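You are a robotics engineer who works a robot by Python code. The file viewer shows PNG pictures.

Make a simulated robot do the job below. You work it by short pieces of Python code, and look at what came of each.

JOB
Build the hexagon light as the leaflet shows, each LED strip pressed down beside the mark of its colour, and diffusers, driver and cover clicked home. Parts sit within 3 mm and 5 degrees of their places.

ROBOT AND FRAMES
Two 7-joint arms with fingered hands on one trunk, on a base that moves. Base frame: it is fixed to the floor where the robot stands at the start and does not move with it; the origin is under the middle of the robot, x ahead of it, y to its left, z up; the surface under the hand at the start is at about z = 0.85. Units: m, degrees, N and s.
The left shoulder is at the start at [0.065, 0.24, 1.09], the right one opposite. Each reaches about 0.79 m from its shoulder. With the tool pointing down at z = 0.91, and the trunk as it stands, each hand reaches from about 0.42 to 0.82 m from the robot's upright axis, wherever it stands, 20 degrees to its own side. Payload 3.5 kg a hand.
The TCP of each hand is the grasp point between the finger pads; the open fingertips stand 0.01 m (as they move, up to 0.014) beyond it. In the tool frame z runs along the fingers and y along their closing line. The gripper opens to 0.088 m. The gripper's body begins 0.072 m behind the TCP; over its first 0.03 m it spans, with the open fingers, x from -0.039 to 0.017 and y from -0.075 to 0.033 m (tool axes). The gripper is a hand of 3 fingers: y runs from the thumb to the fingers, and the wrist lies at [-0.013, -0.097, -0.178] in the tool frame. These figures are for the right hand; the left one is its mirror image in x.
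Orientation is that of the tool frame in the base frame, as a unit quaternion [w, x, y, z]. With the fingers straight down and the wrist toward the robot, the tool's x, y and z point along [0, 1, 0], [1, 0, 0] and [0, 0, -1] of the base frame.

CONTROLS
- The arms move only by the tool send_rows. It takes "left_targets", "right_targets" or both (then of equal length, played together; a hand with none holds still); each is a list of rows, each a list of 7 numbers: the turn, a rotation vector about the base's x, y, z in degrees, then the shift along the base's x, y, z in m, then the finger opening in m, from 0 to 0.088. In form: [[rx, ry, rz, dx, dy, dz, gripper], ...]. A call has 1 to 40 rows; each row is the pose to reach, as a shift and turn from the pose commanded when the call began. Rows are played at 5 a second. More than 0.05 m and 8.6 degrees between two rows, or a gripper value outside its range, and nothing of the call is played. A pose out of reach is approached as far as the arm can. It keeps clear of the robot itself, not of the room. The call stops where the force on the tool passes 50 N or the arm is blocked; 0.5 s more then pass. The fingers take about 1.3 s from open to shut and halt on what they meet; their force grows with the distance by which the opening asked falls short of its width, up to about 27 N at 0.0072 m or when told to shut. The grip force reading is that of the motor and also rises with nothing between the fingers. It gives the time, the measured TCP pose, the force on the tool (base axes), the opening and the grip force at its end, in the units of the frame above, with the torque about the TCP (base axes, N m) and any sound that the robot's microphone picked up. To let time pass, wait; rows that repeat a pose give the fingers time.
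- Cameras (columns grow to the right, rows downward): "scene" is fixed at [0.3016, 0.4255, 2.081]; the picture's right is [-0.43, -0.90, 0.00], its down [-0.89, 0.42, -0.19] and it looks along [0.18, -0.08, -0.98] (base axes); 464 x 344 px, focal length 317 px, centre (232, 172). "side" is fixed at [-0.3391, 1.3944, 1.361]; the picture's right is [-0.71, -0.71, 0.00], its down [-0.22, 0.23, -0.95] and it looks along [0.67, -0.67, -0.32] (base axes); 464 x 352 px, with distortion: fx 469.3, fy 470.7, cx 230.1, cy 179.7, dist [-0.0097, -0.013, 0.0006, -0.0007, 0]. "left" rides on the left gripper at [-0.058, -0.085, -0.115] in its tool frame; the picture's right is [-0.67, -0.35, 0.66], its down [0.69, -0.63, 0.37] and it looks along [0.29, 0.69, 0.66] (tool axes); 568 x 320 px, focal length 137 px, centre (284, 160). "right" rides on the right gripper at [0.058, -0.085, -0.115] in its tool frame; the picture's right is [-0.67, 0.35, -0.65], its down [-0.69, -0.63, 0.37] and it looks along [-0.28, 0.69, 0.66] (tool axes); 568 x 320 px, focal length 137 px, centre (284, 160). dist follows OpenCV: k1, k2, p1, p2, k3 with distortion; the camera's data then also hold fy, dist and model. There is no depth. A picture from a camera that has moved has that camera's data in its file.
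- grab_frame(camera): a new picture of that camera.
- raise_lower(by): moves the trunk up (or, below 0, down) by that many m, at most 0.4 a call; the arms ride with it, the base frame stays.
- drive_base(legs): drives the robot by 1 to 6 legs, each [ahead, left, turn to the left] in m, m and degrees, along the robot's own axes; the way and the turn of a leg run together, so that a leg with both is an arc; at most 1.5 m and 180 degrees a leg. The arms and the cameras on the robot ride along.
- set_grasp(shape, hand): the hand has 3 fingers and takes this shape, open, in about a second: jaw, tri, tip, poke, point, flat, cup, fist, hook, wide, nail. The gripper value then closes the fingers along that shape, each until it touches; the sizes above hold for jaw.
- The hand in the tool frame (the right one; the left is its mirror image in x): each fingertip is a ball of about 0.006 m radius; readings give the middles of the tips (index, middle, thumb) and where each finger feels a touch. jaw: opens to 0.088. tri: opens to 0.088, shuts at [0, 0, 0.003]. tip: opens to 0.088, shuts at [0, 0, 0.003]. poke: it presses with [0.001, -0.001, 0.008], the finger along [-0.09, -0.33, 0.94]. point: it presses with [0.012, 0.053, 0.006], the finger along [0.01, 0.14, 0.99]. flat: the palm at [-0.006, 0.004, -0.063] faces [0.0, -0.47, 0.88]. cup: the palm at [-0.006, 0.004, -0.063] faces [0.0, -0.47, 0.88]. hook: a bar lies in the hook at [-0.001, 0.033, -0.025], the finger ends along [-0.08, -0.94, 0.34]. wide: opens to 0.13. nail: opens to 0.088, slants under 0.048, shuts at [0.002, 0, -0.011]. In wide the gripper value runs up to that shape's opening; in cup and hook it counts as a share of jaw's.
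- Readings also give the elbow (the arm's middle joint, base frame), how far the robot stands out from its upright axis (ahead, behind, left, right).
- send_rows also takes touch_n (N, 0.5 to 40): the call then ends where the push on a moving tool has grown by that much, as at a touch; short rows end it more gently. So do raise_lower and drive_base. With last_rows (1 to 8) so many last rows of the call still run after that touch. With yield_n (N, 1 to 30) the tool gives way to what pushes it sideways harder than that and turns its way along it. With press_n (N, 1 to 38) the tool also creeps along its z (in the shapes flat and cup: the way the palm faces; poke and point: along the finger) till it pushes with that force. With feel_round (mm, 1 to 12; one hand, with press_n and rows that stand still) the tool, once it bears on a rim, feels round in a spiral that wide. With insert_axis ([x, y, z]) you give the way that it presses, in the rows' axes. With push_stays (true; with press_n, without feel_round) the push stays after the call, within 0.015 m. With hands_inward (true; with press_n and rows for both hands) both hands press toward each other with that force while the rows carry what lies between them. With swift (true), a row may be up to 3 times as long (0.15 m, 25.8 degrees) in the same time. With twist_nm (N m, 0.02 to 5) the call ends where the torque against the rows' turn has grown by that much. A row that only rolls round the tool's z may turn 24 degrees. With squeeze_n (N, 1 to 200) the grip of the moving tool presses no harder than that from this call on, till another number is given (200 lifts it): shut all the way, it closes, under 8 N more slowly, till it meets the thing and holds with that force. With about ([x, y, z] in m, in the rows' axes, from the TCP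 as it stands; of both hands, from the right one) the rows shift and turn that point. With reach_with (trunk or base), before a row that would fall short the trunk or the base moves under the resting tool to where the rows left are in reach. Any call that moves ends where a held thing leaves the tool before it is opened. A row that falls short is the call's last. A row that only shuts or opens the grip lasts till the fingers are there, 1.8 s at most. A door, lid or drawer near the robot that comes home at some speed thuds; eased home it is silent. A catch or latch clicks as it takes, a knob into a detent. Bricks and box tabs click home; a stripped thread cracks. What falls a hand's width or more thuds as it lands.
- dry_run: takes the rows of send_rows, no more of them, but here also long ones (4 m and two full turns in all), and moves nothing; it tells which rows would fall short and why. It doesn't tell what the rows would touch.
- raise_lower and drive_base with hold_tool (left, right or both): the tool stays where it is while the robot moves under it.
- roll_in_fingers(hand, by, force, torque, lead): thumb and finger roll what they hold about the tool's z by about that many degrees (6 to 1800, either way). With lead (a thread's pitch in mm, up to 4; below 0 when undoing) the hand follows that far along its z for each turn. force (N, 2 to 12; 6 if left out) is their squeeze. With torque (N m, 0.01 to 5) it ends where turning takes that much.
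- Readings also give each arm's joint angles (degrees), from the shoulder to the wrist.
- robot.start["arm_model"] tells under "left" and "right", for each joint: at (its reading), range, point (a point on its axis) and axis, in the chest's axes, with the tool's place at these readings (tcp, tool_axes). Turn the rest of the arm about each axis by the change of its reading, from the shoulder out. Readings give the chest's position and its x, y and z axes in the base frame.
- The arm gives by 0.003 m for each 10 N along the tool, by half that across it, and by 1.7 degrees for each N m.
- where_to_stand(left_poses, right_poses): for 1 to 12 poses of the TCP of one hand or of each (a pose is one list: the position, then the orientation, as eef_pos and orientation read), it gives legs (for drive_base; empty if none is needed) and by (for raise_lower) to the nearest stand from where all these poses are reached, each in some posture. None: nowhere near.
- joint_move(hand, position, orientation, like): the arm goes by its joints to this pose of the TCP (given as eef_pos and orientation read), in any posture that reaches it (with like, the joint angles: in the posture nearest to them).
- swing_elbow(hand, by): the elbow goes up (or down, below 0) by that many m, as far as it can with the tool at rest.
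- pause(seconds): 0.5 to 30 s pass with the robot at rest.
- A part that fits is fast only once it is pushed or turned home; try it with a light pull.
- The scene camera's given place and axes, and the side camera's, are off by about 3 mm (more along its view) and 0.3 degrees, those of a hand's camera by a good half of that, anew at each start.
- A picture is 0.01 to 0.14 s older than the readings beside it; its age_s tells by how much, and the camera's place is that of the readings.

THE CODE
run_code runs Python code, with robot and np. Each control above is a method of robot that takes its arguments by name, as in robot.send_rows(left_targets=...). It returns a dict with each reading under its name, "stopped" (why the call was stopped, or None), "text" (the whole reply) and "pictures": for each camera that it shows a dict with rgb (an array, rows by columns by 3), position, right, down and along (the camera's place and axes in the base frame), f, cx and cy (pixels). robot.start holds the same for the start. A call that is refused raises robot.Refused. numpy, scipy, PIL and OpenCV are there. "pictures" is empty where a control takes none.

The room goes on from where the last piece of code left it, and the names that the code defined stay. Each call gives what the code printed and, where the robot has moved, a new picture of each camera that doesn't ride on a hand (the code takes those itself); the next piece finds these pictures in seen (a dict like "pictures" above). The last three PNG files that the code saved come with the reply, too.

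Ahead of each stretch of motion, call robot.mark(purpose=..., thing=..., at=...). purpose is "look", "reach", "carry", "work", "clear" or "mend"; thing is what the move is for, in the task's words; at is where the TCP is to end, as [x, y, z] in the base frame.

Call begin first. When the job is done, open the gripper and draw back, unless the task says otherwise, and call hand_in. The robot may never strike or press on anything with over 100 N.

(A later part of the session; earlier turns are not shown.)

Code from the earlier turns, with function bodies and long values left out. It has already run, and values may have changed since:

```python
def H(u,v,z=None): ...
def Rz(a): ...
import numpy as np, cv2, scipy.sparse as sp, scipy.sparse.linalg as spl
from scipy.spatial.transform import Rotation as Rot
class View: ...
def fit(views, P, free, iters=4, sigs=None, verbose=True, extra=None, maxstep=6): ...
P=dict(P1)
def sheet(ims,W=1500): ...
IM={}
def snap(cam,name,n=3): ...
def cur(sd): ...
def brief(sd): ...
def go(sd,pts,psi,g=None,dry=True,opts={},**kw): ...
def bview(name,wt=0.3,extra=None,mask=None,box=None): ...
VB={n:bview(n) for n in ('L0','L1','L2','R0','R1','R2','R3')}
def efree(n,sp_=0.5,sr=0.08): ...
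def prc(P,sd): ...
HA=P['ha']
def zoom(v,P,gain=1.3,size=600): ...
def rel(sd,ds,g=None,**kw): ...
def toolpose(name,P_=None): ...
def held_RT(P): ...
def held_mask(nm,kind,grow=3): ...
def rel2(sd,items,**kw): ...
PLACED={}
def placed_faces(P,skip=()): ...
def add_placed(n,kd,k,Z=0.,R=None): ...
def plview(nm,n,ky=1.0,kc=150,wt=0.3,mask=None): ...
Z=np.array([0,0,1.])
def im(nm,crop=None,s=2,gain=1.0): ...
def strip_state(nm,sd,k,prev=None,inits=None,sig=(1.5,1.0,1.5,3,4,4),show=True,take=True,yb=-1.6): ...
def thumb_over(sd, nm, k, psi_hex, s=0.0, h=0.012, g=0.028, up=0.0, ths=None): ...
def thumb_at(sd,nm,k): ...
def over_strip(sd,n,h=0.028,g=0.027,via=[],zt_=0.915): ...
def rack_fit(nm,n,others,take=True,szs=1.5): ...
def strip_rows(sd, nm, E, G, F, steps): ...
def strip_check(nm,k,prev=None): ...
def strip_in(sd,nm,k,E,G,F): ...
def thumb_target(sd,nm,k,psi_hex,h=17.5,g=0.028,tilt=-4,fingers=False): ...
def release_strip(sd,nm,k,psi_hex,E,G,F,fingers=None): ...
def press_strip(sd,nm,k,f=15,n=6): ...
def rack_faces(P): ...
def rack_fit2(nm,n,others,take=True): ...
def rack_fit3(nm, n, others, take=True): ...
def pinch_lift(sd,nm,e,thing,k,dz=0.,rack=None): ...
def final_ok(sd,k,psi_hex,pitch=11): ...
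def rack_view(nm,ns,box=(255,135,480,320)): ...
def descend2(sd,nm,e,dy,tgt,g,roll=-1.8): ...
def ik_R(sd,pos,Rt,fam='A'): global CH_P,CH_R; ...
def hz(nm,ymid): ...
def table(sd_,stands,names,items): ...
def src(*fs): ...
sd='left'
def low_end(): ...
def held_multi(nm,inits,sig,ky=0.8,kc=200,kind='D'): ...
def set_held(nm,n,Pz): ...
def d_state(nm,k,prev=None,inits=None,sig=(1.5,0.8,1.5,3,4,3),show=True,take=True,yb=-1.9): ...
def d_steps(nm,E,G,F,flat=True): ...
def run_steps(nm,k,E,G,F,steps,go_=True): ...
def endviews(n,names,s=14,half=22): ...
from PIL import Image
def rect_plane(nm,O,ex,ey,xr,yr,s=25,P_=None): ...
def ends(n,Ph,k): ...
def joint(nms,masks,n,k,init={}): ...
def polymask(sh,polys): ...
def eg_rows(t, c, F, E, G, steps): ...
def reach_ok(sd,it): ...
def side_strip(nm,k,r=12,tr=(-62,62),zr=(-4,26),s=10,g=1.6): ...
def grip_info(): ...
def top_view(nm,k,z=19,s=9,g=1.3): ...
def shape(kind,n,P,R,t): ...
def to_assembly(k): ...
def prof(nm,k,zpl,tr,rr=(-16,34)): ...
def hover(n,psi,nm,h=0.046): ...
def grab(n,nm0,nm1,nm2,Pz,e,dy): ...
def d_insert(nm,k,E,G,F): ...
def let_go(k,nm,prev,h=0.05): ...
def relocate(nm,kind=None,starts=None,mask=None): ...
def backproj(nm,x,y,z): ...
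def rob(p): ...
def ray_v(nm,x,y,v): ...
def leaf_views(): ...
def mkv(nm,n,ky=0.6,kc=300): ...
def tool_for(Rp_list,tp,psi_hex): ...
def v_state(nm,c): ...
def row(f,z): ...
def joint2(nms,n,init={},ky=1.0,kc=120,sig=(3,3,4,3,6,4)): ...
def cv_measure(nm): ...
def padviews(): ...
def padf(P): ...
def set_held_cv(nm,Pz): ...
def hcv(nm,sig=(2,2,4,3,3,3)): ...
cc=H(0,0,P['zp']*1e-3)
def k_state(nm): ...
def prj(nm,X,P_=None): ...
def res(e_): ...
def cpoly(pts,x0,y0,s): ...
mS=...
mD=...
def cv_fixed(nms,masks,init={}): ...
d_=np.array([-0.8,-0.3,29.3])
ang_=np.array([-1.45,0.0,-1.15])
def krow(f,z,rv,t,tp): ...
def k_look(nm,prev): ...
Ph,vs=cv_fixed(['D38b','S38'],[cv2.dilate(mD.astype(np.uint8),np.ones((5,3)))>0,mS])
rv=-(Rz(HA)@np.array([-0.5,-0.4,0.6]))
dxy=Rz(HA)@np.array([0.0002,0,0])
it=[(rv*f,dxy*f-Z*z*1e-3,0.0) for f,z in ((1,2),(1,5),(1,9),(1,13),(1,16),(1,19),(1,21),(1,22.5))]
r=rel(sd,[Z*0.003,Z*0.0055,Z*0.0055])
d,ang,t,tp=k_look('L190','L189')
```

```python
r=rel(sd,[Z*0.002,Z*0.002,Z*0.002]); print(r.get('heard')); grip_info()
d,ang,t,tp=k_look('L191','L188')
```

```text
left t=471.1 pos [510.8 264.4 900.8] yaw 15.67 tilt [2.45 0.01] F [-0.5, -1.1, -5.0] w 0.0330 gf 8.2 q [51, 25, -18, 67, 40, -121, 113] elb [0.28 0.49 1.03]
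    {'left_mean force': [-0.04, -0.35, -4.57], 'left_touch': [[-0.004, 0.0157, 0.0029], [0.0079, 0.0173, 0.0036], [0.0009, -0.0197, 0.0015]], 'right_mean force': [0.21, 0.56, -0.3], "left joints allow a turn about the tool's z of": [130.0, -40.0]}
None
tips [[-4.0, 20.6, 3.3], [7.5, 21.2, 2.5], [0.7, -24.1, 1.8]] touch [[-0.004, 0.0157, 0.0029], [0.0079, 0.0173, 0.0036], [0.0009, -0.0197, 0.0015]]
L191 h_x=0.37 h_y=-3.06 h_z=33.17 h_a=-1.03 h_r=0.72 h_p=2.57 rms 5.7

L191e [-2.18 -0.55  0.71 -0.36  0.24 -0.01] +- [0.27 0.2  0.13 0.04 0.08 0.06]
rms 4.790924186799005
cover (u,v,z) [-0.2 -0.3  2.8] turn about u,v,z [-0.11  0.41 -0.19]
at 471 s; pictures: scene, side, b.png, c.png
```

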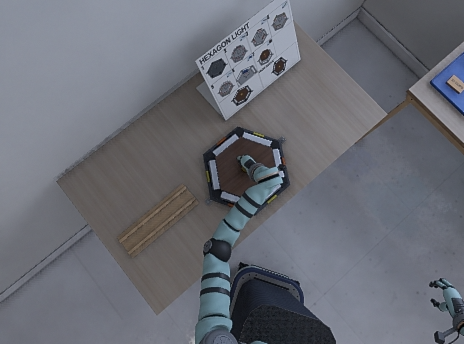

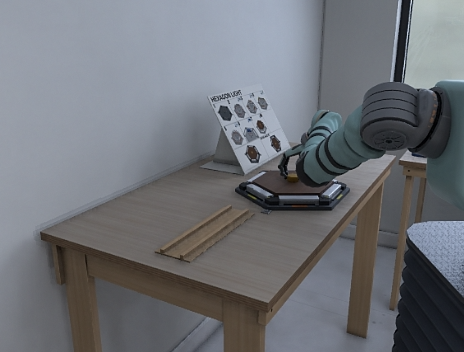

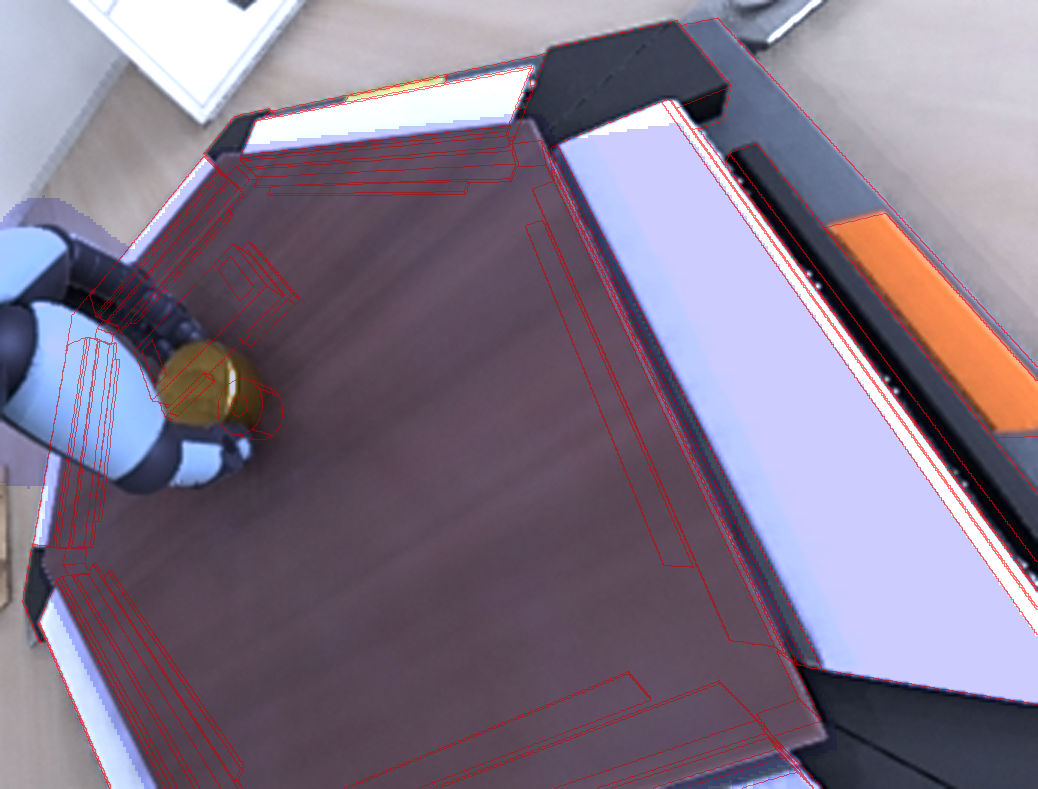

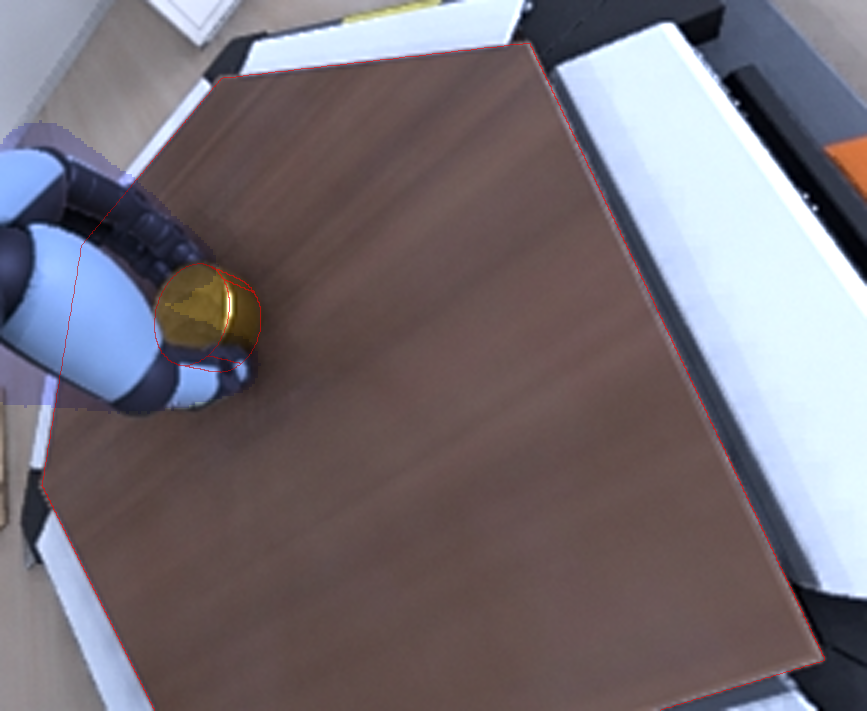

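```python
p,R=cur(sd); tt=H(-0.06,0.36,1.01)
robot.mark(purpose='clear',thing='cover',at=[float(x) for x in tt])
r=rel(sd,[Z*0],g=0.046); grip_info()
r=go(sd,[[p[0],p[1],0.985],tt],HA-25,0.06,speed=0.04,rspan=(0.25,1),gspan=(0.15,0.7),round_=0.04)
snap('scene','S39',10); snap('side','D39',10); snap(sd,'L192',4)
for nm,ref in (('D39','D37'),('S39','S37')):
    for i in range(6): P[nm+'e%d'%i]=P[ref+'e%d'%i]
sheet([im('S39',(195,115,300,225),7,1.5),im('D39',(230,150,355,220),6,1.6)]).save('c.png'); im('L192',None,2,1.3).save('b.png')
add_placed('cv','K',0,Z=2.5,R=0.); PLACED.pop('drv',None)
for nm in ('D39','S39'):
    v=bview(nm,extra=placed_faces); fr={nm+'e%d'%i:(0.5 if i<3 else 0.03,P[nm+'e%d'%i],1.0 if i<3 else 0.05) for i in range(6)}
    Pb,sds=fit([v],P,fr,4,sigs=[1.2,0.8],verbose=False); P.update({k_:Pb[k_] for k_ in fr}); VB[nm]=v
Ph,vs=cv_fixed(['D39','S39'],[None,None])
for k_ in (0,60,120,180,240,300):
    n_='a%d'%k_; vs=[plview(nm,n_,ky=0.8,kc=200) for nm in ('D39','S39')]
    for v_ in vs: v_.cs=2
    fr={n_+'_'+s:(st,0,sg) for s,sg,st in zip('xyzarp',(3,3,3,3,3,3),(0.4,0.4,0.4,0.5,1.5,0.6))}
    Pq,sds=fit(vs,P,fr,5,sigs=[1.2,0.8],verbose=False); prc(Pq,sds)
sheet([zoom(VB['S39'],P,1.4,700),zoom(VB['D39'],P,1.5,750)]).save('a.png')
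```

```text
left t=472.5 pos [512.2 263.6 901.5] yaw 15.67 tilt [2.45 0.01] F [0.1, 0.0, -0.3] w 0.0446 gf 0.0 q [51, 25, -18, 67, 40, -121, 113] elb [0.28 0.49 1.03]
    {'left_mean force': [-0.16, -0.16, -0.77], 'right_mean force': [-0.18, 0.17, -0.02], "left joints allow a turn about the tool's z of": [130.0, -40.0]}
tips [[-4.2, 27.5, 2.6], [9.2, 28.9, 2.2], [0.1, -28.6, 1.7]] touch None
Traceback (most recent call last):
  File "code299", line 4, in <module>
    r=go(sd,[[p[0],p[1],0.985],tt],HA-25,0.06,speed=0.04,rspan=(0.25,1),gspan=(0.15,0.7),round_=0.04)
  File "code24", line 42, in go
    if 'every row is in reach' not in d['text']: raise RuntimeError(d['text'])
                                                 ^^^^^^^^^^^^^^^^^^^^^^^^^^^^^
RuntimeError: left hand would fall short: row 11, 12, 13 (row 11: joint 4, 6 at its end (1 is at the shoulder); short by 0.014 m and 1.0 degrees; another posture of the arm reaches the last pose; with reach_with the robot looks for a place from which the rows are in reach)
left fingertips at the last pose, as now bent (base frame): [[0.382, 0.592, 1.007], [0.384, 0.605, 1.007], [0.326, 0.606, 1.008]]
at 473 s; pictures: scene, side
```

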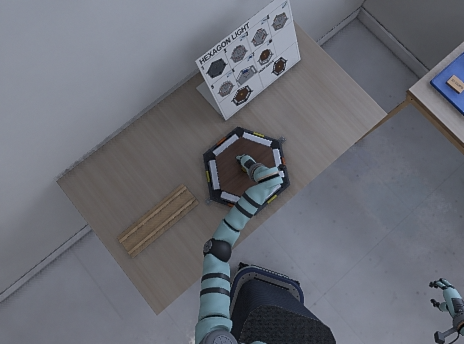

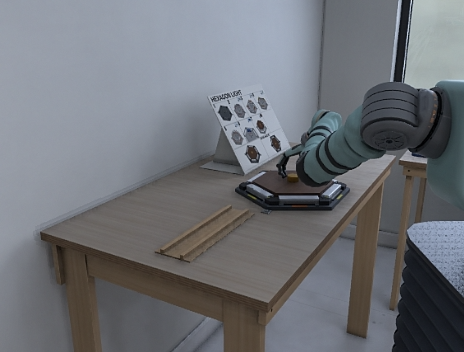

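```python
p,R=cur(sd); tt=H(0.07,0.36,1.0)
robot.mark(purpose='clear',thing='cover',at=[float(x) for x in tt])
r=go(sd,[[p[0],p[1],0.985],tt],HA-30,0.06,speed=0.04,rspan=(0.25,1),gspan=(0.15,0.7),round_=0.04)
snap('scene','S39',10); snap('side','D39',10); snap(sd,'L192',4)
for nm,ref in (('D39','D37'),('S39','S37')):
    for i in range(6): P[nm+'e%d'%i]=P[ref+'e%d'%i]
sheet([im('S39',(195,115,300,225),7,1.5),im('D39',(230,150,355,220),6,1.6)]).save('c.png'); im('L192',None,2,1.3).save('b.png')
add_placed('cv','K',0,Z=2.5,R=0.); PLACED.pop('drv',None)
for nm in ('D39','S39'):
    v=bview(nm,extra=placed_faces); fr={nm+'e%d'%i:(0.5 if i<3 else 0.03,P[nm+'e%d'%i],1.0 if i<3 else 0.05) for i in range(6)}
    Pb,sds=fit([v],P,fr,4,sigs=[1.2,0.8],verbose=False); P.update({k_:Pb[k_] for k_ in fr}); VB[nm]=v
Ph,vs=cv_fixed(['D39','S39'],[None,None])
for k_ in (0,60,120,180,240,300):
    n_='a%d'%k_; vs=[plview(nm,n_,ky=0.8,kc=200) for nm in ('D39','S39')]
    for v_ in vs: v_.cs=2
    fr={n_+'_'+s:(st,0,sg) for s,sg,st in zip('xyzarp',(3,3,3,3,3,3),(0.4,0.4,0.4,0.5,1.5,0.6))}
    Pq,sds=fit(vs,P,fr,5,sigs=[1.2,0.8],verbose=False); prc(Pq,sds)
sheet([zoom(VB['S39'],P,1.4,700),zoom(VB['D39'],P,1.5,750)]).save('a.png')
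```

```text
left t=476.2 pos [ 480.5  634.6 1000.2] yaw -14.63 tilt [ 0.32 -0.04] F [0.0, 0.1, -0.9] w 0.0584 gf 0.0 q [1, 43, 44, 117, 82, -124, 55] elb [0.19 0.76 0.99]
    {"left joints allow a turn about the tool's z of": [110.0, -40.0]}
cv_x=-1.55(0.77)  cv_y=1.30(0.81)  cv_z=1.26(1.32)  cv_a=-0.36(0.52)  cv_r=4.99(1.02)  cv_p=-3.48(0.85)
[9.6, 2.8]
a0_x=-0.04(1.95)  a0_y=-0.42(1.70)  a0_z=1.18(2.10)  a0_a=-0.56(1.56)  a0_r=-0.03(2.88)  a0_p=-0.61(2.12)
a60_x=1.25(1.47)  a60_y=0.75(1.33)  a60_z=0.56(2.21)  a60_a=-0.14(0.86)  a60_r=0.18(2.84)  a60_p=0.93(2.24)
a120_x=1.47(1.05)  a120_y=-0.16(1.32)  a120_z=0.54(1.68)  a120_a=-0.25(0.92)  a120_r=0.10(2.69)  a120_p=1.02(1.43)
a180_x=1.07(1.55)  a180_y=0.51(1.56)  a180_z=-0.06(2.33)  a180_a=0.10(0.96)  a180_r=0.13(2.84)  a180_p=2.20(2.31)
a240_x=-0.80(1.46)  a240_y=0.15(1.60)  a240_z=0.16(2.28)  a240_a=-0.14(1.30)  a240_r=-0.11(2.74)  a240_p=-1.40(2.22)
a300_x=0.51(1.69)  a300_y=0.07(1.50)  a300_z=-0.08(2.04)  a300_a=0.33(1.48)  a300_r=-0.12(2.82)  a300_p=-0.17(1.93)
at 476 s; pictures: scene, side, c.png, b.png, a.png
```

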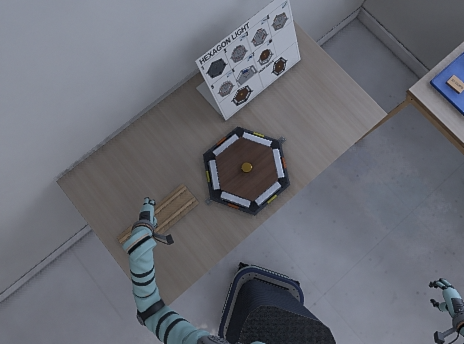

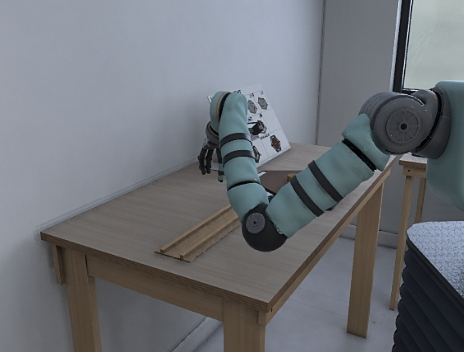

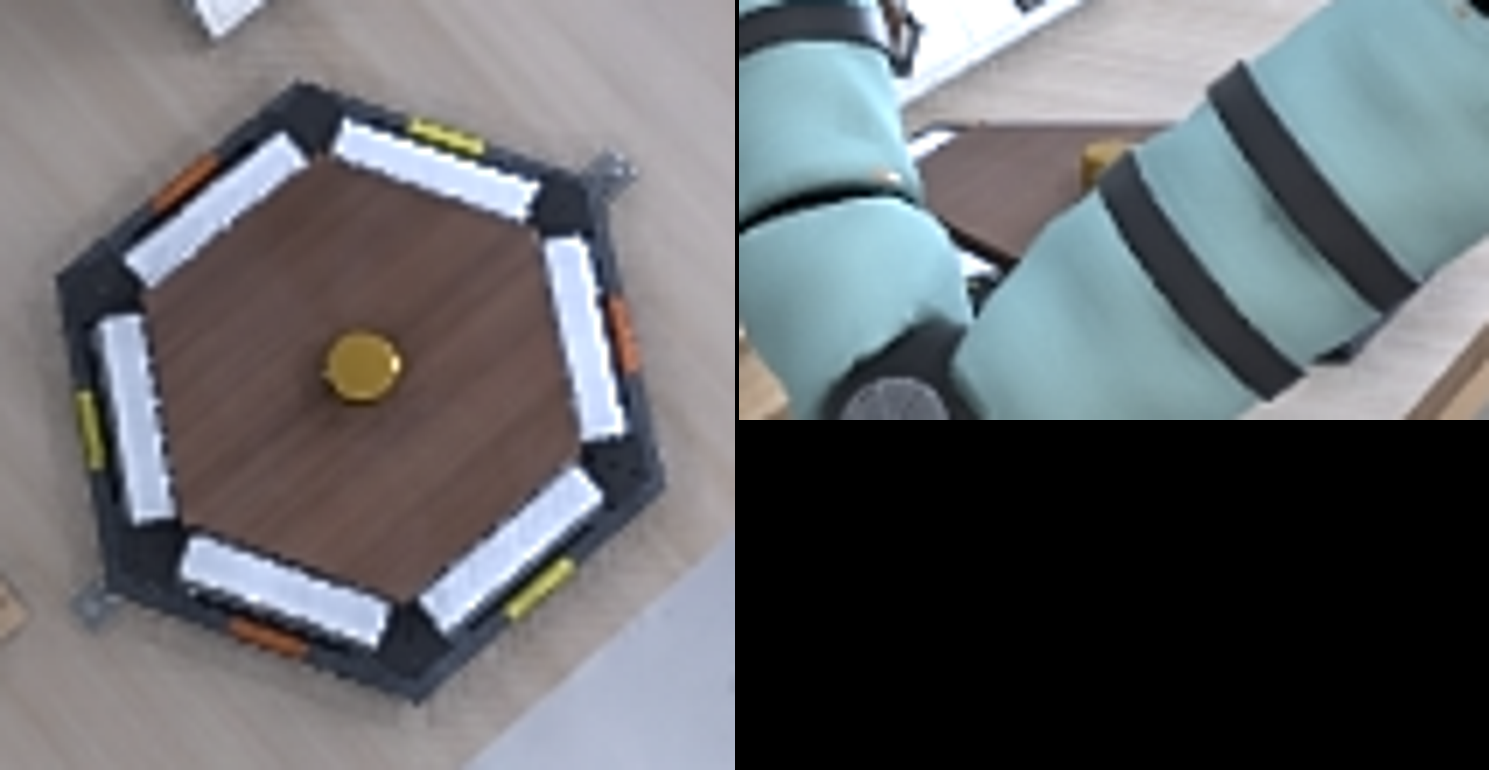

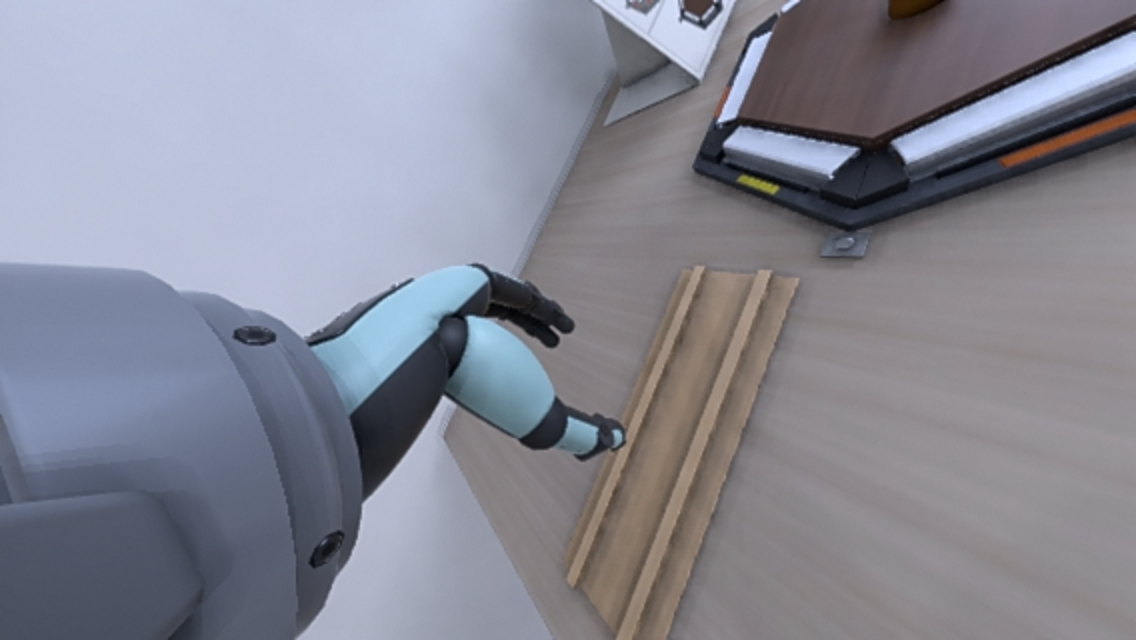

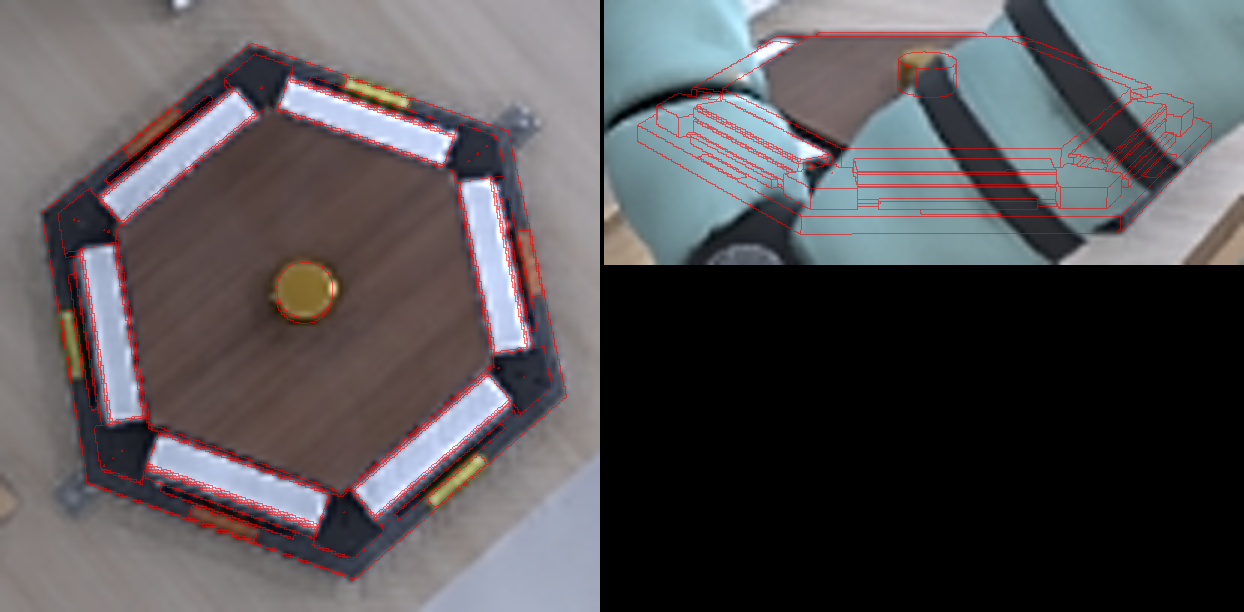

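```python
v=relocate('L192',starts=[(0,0,0),(-2,1,0),(0,-2,0),(2,0,0),(0,2,0)])
Ph,vs=cv_fixed(['L192','S39'],[None,None])
for k_ in (0,60,120,180,240,300):
    n_='a%d'%k_; vs2=[plview(nm,n_,ky=0.8,kc=200) for nm in (('S39','L192') if k_ in (60,120) else ('S39',))]; vs2[0].cs=2
    fr={n_+'_'+s:(st,0,sg) for s,sg,st in zip('xyzarp',(3,3,2,3,3,2),(0.4,0.4,0.4,0.5,1.5,0.6))}
    Pq,sds=fit(vs2,P,fr,5,sigs=[1.2,0.8],verbose=False); prc(Pq,sds)
zoom(vs[0],Ph,1.5,1100).save('a.png')
A=np.array(robot.start['pictures']['scene']['rgb']); B=np.clip(IM['S39']['rgb'],0,255).astype(np.uint8)
Image.fromarray(np.hstack([A,B])).resize((1624,602),Image.BICUBIC).save('b.png'); brief('left'); brief('right')
```

```text
(0, 0, 0) [ 0.07  0.02 -0.18 -0.   -0.03  0.11] rms 2.71
(-2, 1, 0) [-0.01 -0.05 -0.17 -0.01 -0.02  0.13] rms 2.70
(0, -2, 0) [ 0.06 -0.17  0.01 -0.03  0.01  0.1 ] rms 2.82
(2, 0, 0) [ 0.37  0.08 -0.13  0.01 -0.06  0.1 ] rms 2.71
(0, 2, 0) [ 0.3   0.05 -0.21  0.   -0.07  0.11] rms 2.70
cv_x=-0.53(0.32)  cv_y=-0.42(0.60)  cv_z=0.74(0.41)  cv_a=-0.68(0.36)  cv_r=1.07(0.36)  cv_p=0.07(0.33)
[3.7, 3.1]
a0_x=-0.44(1.97)  a0_y=-0.56(1.85)  a0_z=-0.22(1.92)  a0_a=-0.22(1.51)  a0_r=-0.08(2.91)  a0_p=0.05(1.94)
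a60_x=0.24(0.76)  a60_y=1.59(0.82)  a60_z=1.38(0.86)  a60_a=-0.11(0.44)  a60_r=0.82(2.17)  a60_p=0.21(0.56)
a120_x=-0.25(0.76)  a120_y=-0.37(0.62)  a120_z=1.13(0.79)  a120_a=-0.00(0.66)  a120_r=4.51(1.26)  a120_p=0.54(0.74)
a180_x=1.18(1.64)  a180_y=0.65(1.46)  a180_z=0.25(1.94)  a180_a=0.01(0.97)  a180_r=0.17(2.87)  a180_p=0.00(1.96)
a240_x=-0.82(1.52)  a240_y=0.10(1.64)  a240_z=-0.02(1.89)  a240_a=-0.26(1.28)  a240_r=-0.20(2.79)  a240_p=-0.12(1.92)
a300_x=0.48(1.64)  a300_y=-0.01(1.81)  a300_z=0.30(1.90)  a300_a=0.38(1.50)  a300_r=0.41(2.87)  a300_p=-0.24(1.87)
left t=476.2 pos [ 480.5  634.6 1000.2] yaw -14.63 tilt [ 0.32 -0.04] F [0.0, 0.1, -0.9] w 0.0584 gf 0.0 q [1, 43, 44, 117, 82, -124, 55] elb [0.19 0.76 0.99]
right t=476.2 pos [-109.3  -48.3 1079.6] yaw -32.87 tilt [0.1  0.05] F [-0.3, -0.6, 0.9] w 0.0285 gf 0.2 q [-1, 88, 21, 133, 103, -84, 59] elb [-0.48  0.02  1.2 ]
at 476 s; pictures: a.png, b.png
```

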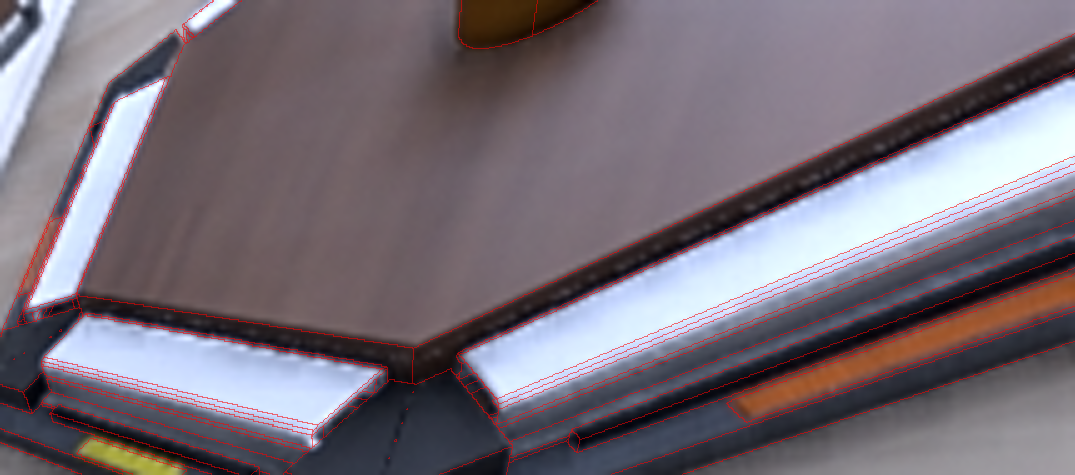

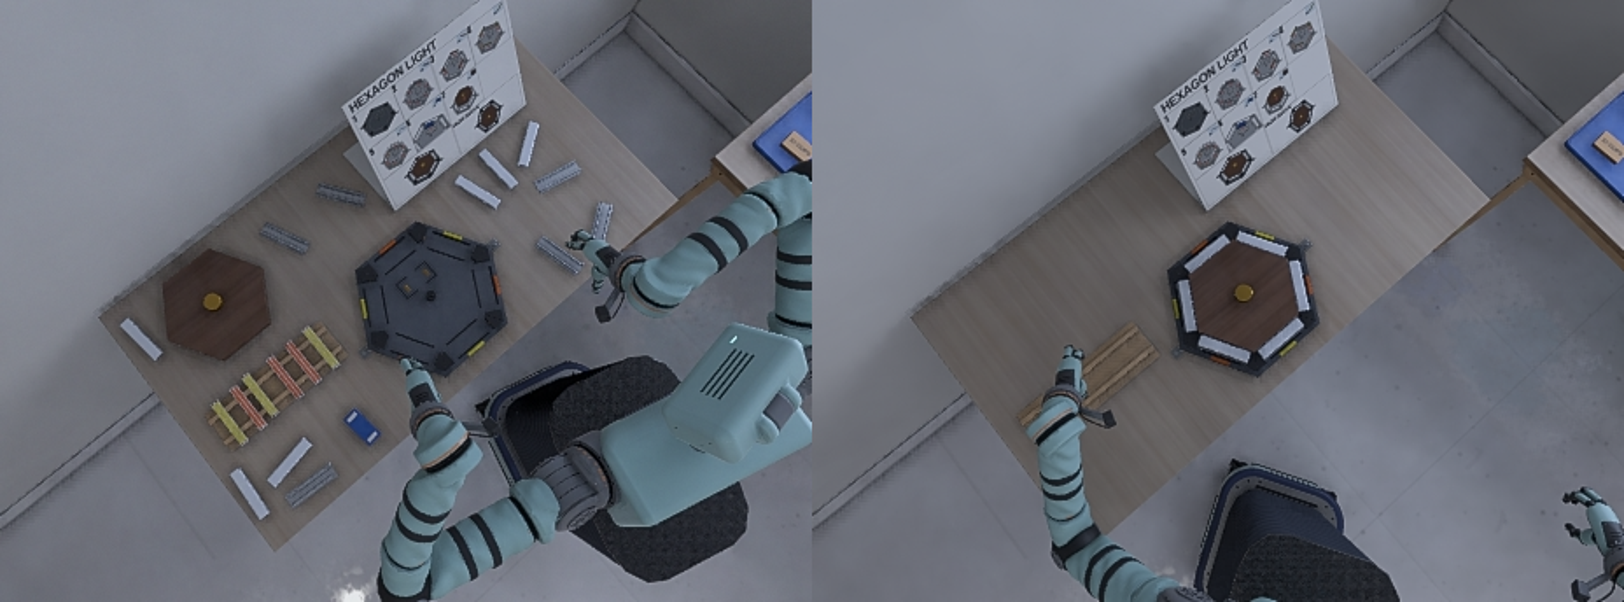

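```python
def roll_fit(nms,n_):
    vs2=[plview(nm,n_,ky=0.8,kc=200) for nm in nms]
    fr={n_+'_'+s:(st,0,sg) for s,sg,st in zip('xyzarp',(3,3,2,3,3,2),(0.4,0.4,0.4,0.5,1.5,0.6))}
    Pq,sds=fit(vs2,P,fr,5,sigs=[1.2,0.8],verbose=False); print(nms,end=' '); prc(Pq,sds); return Pq,vs2
for nm in ('L188','L191'): roll_fit([nm],'a120')
Pq,vs2=roll_fit(['L192'],'a120'); Pq2,vs3=roll_fit(['L192','L191'],'a120')
P['a120_x']=0.4
b=(425,10,568,110); vv=View(vs2[0].p,vs2[0].cam,vs2[0].build,b,vs2[0].mask,name='L192')
sheet([zoom(vv,P,1.8,1200),im('L192',b,8,1.8)]).save('a.png')
PLACED.pop('cv')
v=relocate('L175',starts=[(0,0,0),(0,-2,0),(2,0,0)]); roll_fit(['L175'],'a120'); roll_fit(['L149'],'a120')
add_placed('cv','K',0,Z=2.9,R=0.)
```

```text
['L188'] a120_x=0.53(1.64)  a120_y=0.31(1.84)  a120_z=0.04(1.31)  a120_a=-0.13(1.68)  a120_r=-0.02(2.59)  a120_p=-0.14(1.41)
['L191'] a120_x=0.68(1.52)  a120_y=0.33(1.76)  a120_z=-0.02(1.24)  a120_a=-0.16(1.64)  a120_r=-0.44(2.48)  a120_p=-0.06(1.37)
['L192'] a120_x=-0.05(0.82)  a120_y=-0.61(0.74)  a120_z=1.37(0.83)  a120_a=0.14(0.77)  a120_r=4.55(1.33)  a120_p=0.71(0.86)
['L192', 'L191'] a120_x=-0.59(0.28)  a120_y=0.34(0.20)  a120_z=0.85(0.18)  a120_a=-0.56(0.22)  a120_r=4.97(0.97)  a120_p=-0.14(0.22)
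(0, 0, 0) [-0.35 -2.65  0.85 -0.09  0.17 -0.08] rms 3.44
(0, -2, 0) [-0.19 -2.47  0.92 -0.02  0.13 -0.06] rms 3.33
(2, 0, 0) [-0.41 -2.76  0.78 -0.13  0.18 -0.09] rms 3.54
['L175'] a120_x=0.11(0.14)  a120_y=0.14(0.10)  a120_z=-0.12(0.41)  a120_a=-0.27(0.10)  a120_r=0.82(0.65)  a120_p=-0.35(0.64)
['L149'] a120_x=0.86(0.62)  a120_y=0.34(0.26)  a120_z=-0.04(0.71)  a120_a=-0.10(0.54)  a120_r=-0.33(1.89)  a120_p=0.03(0.81)
at 476 s; pictures: a.png
```

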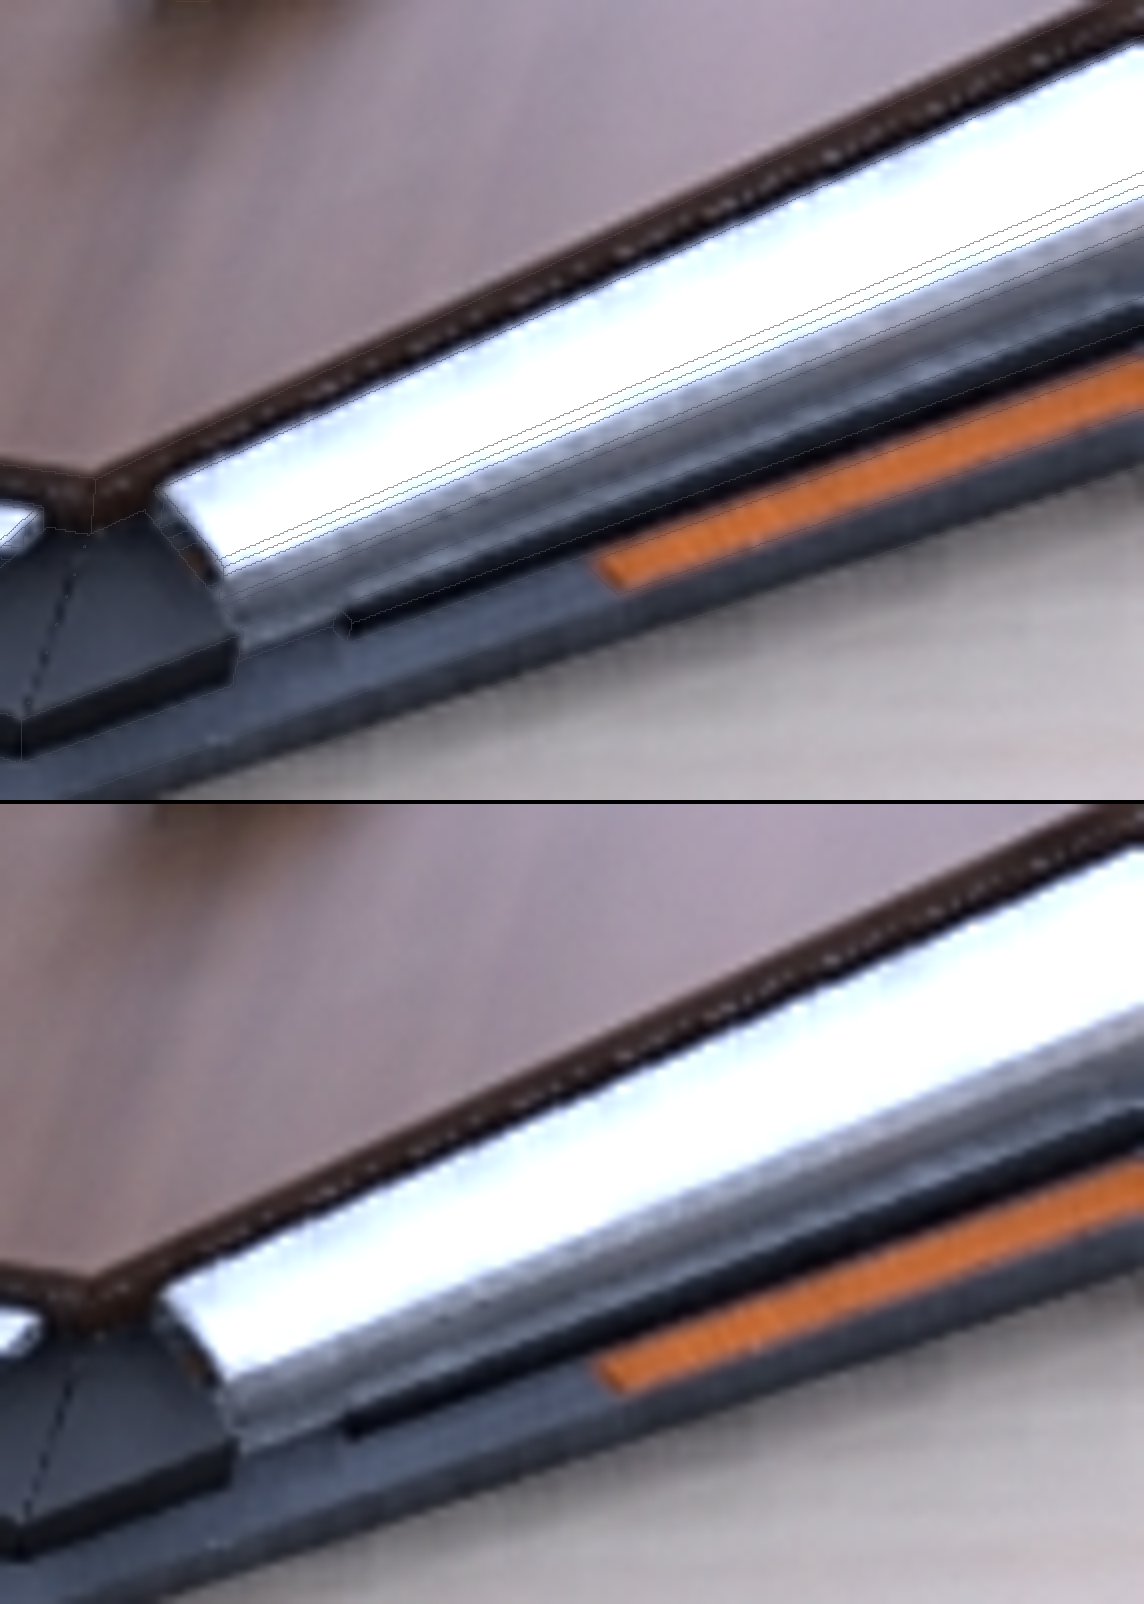

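Request:
hand_in()

```text
Handed in.
```

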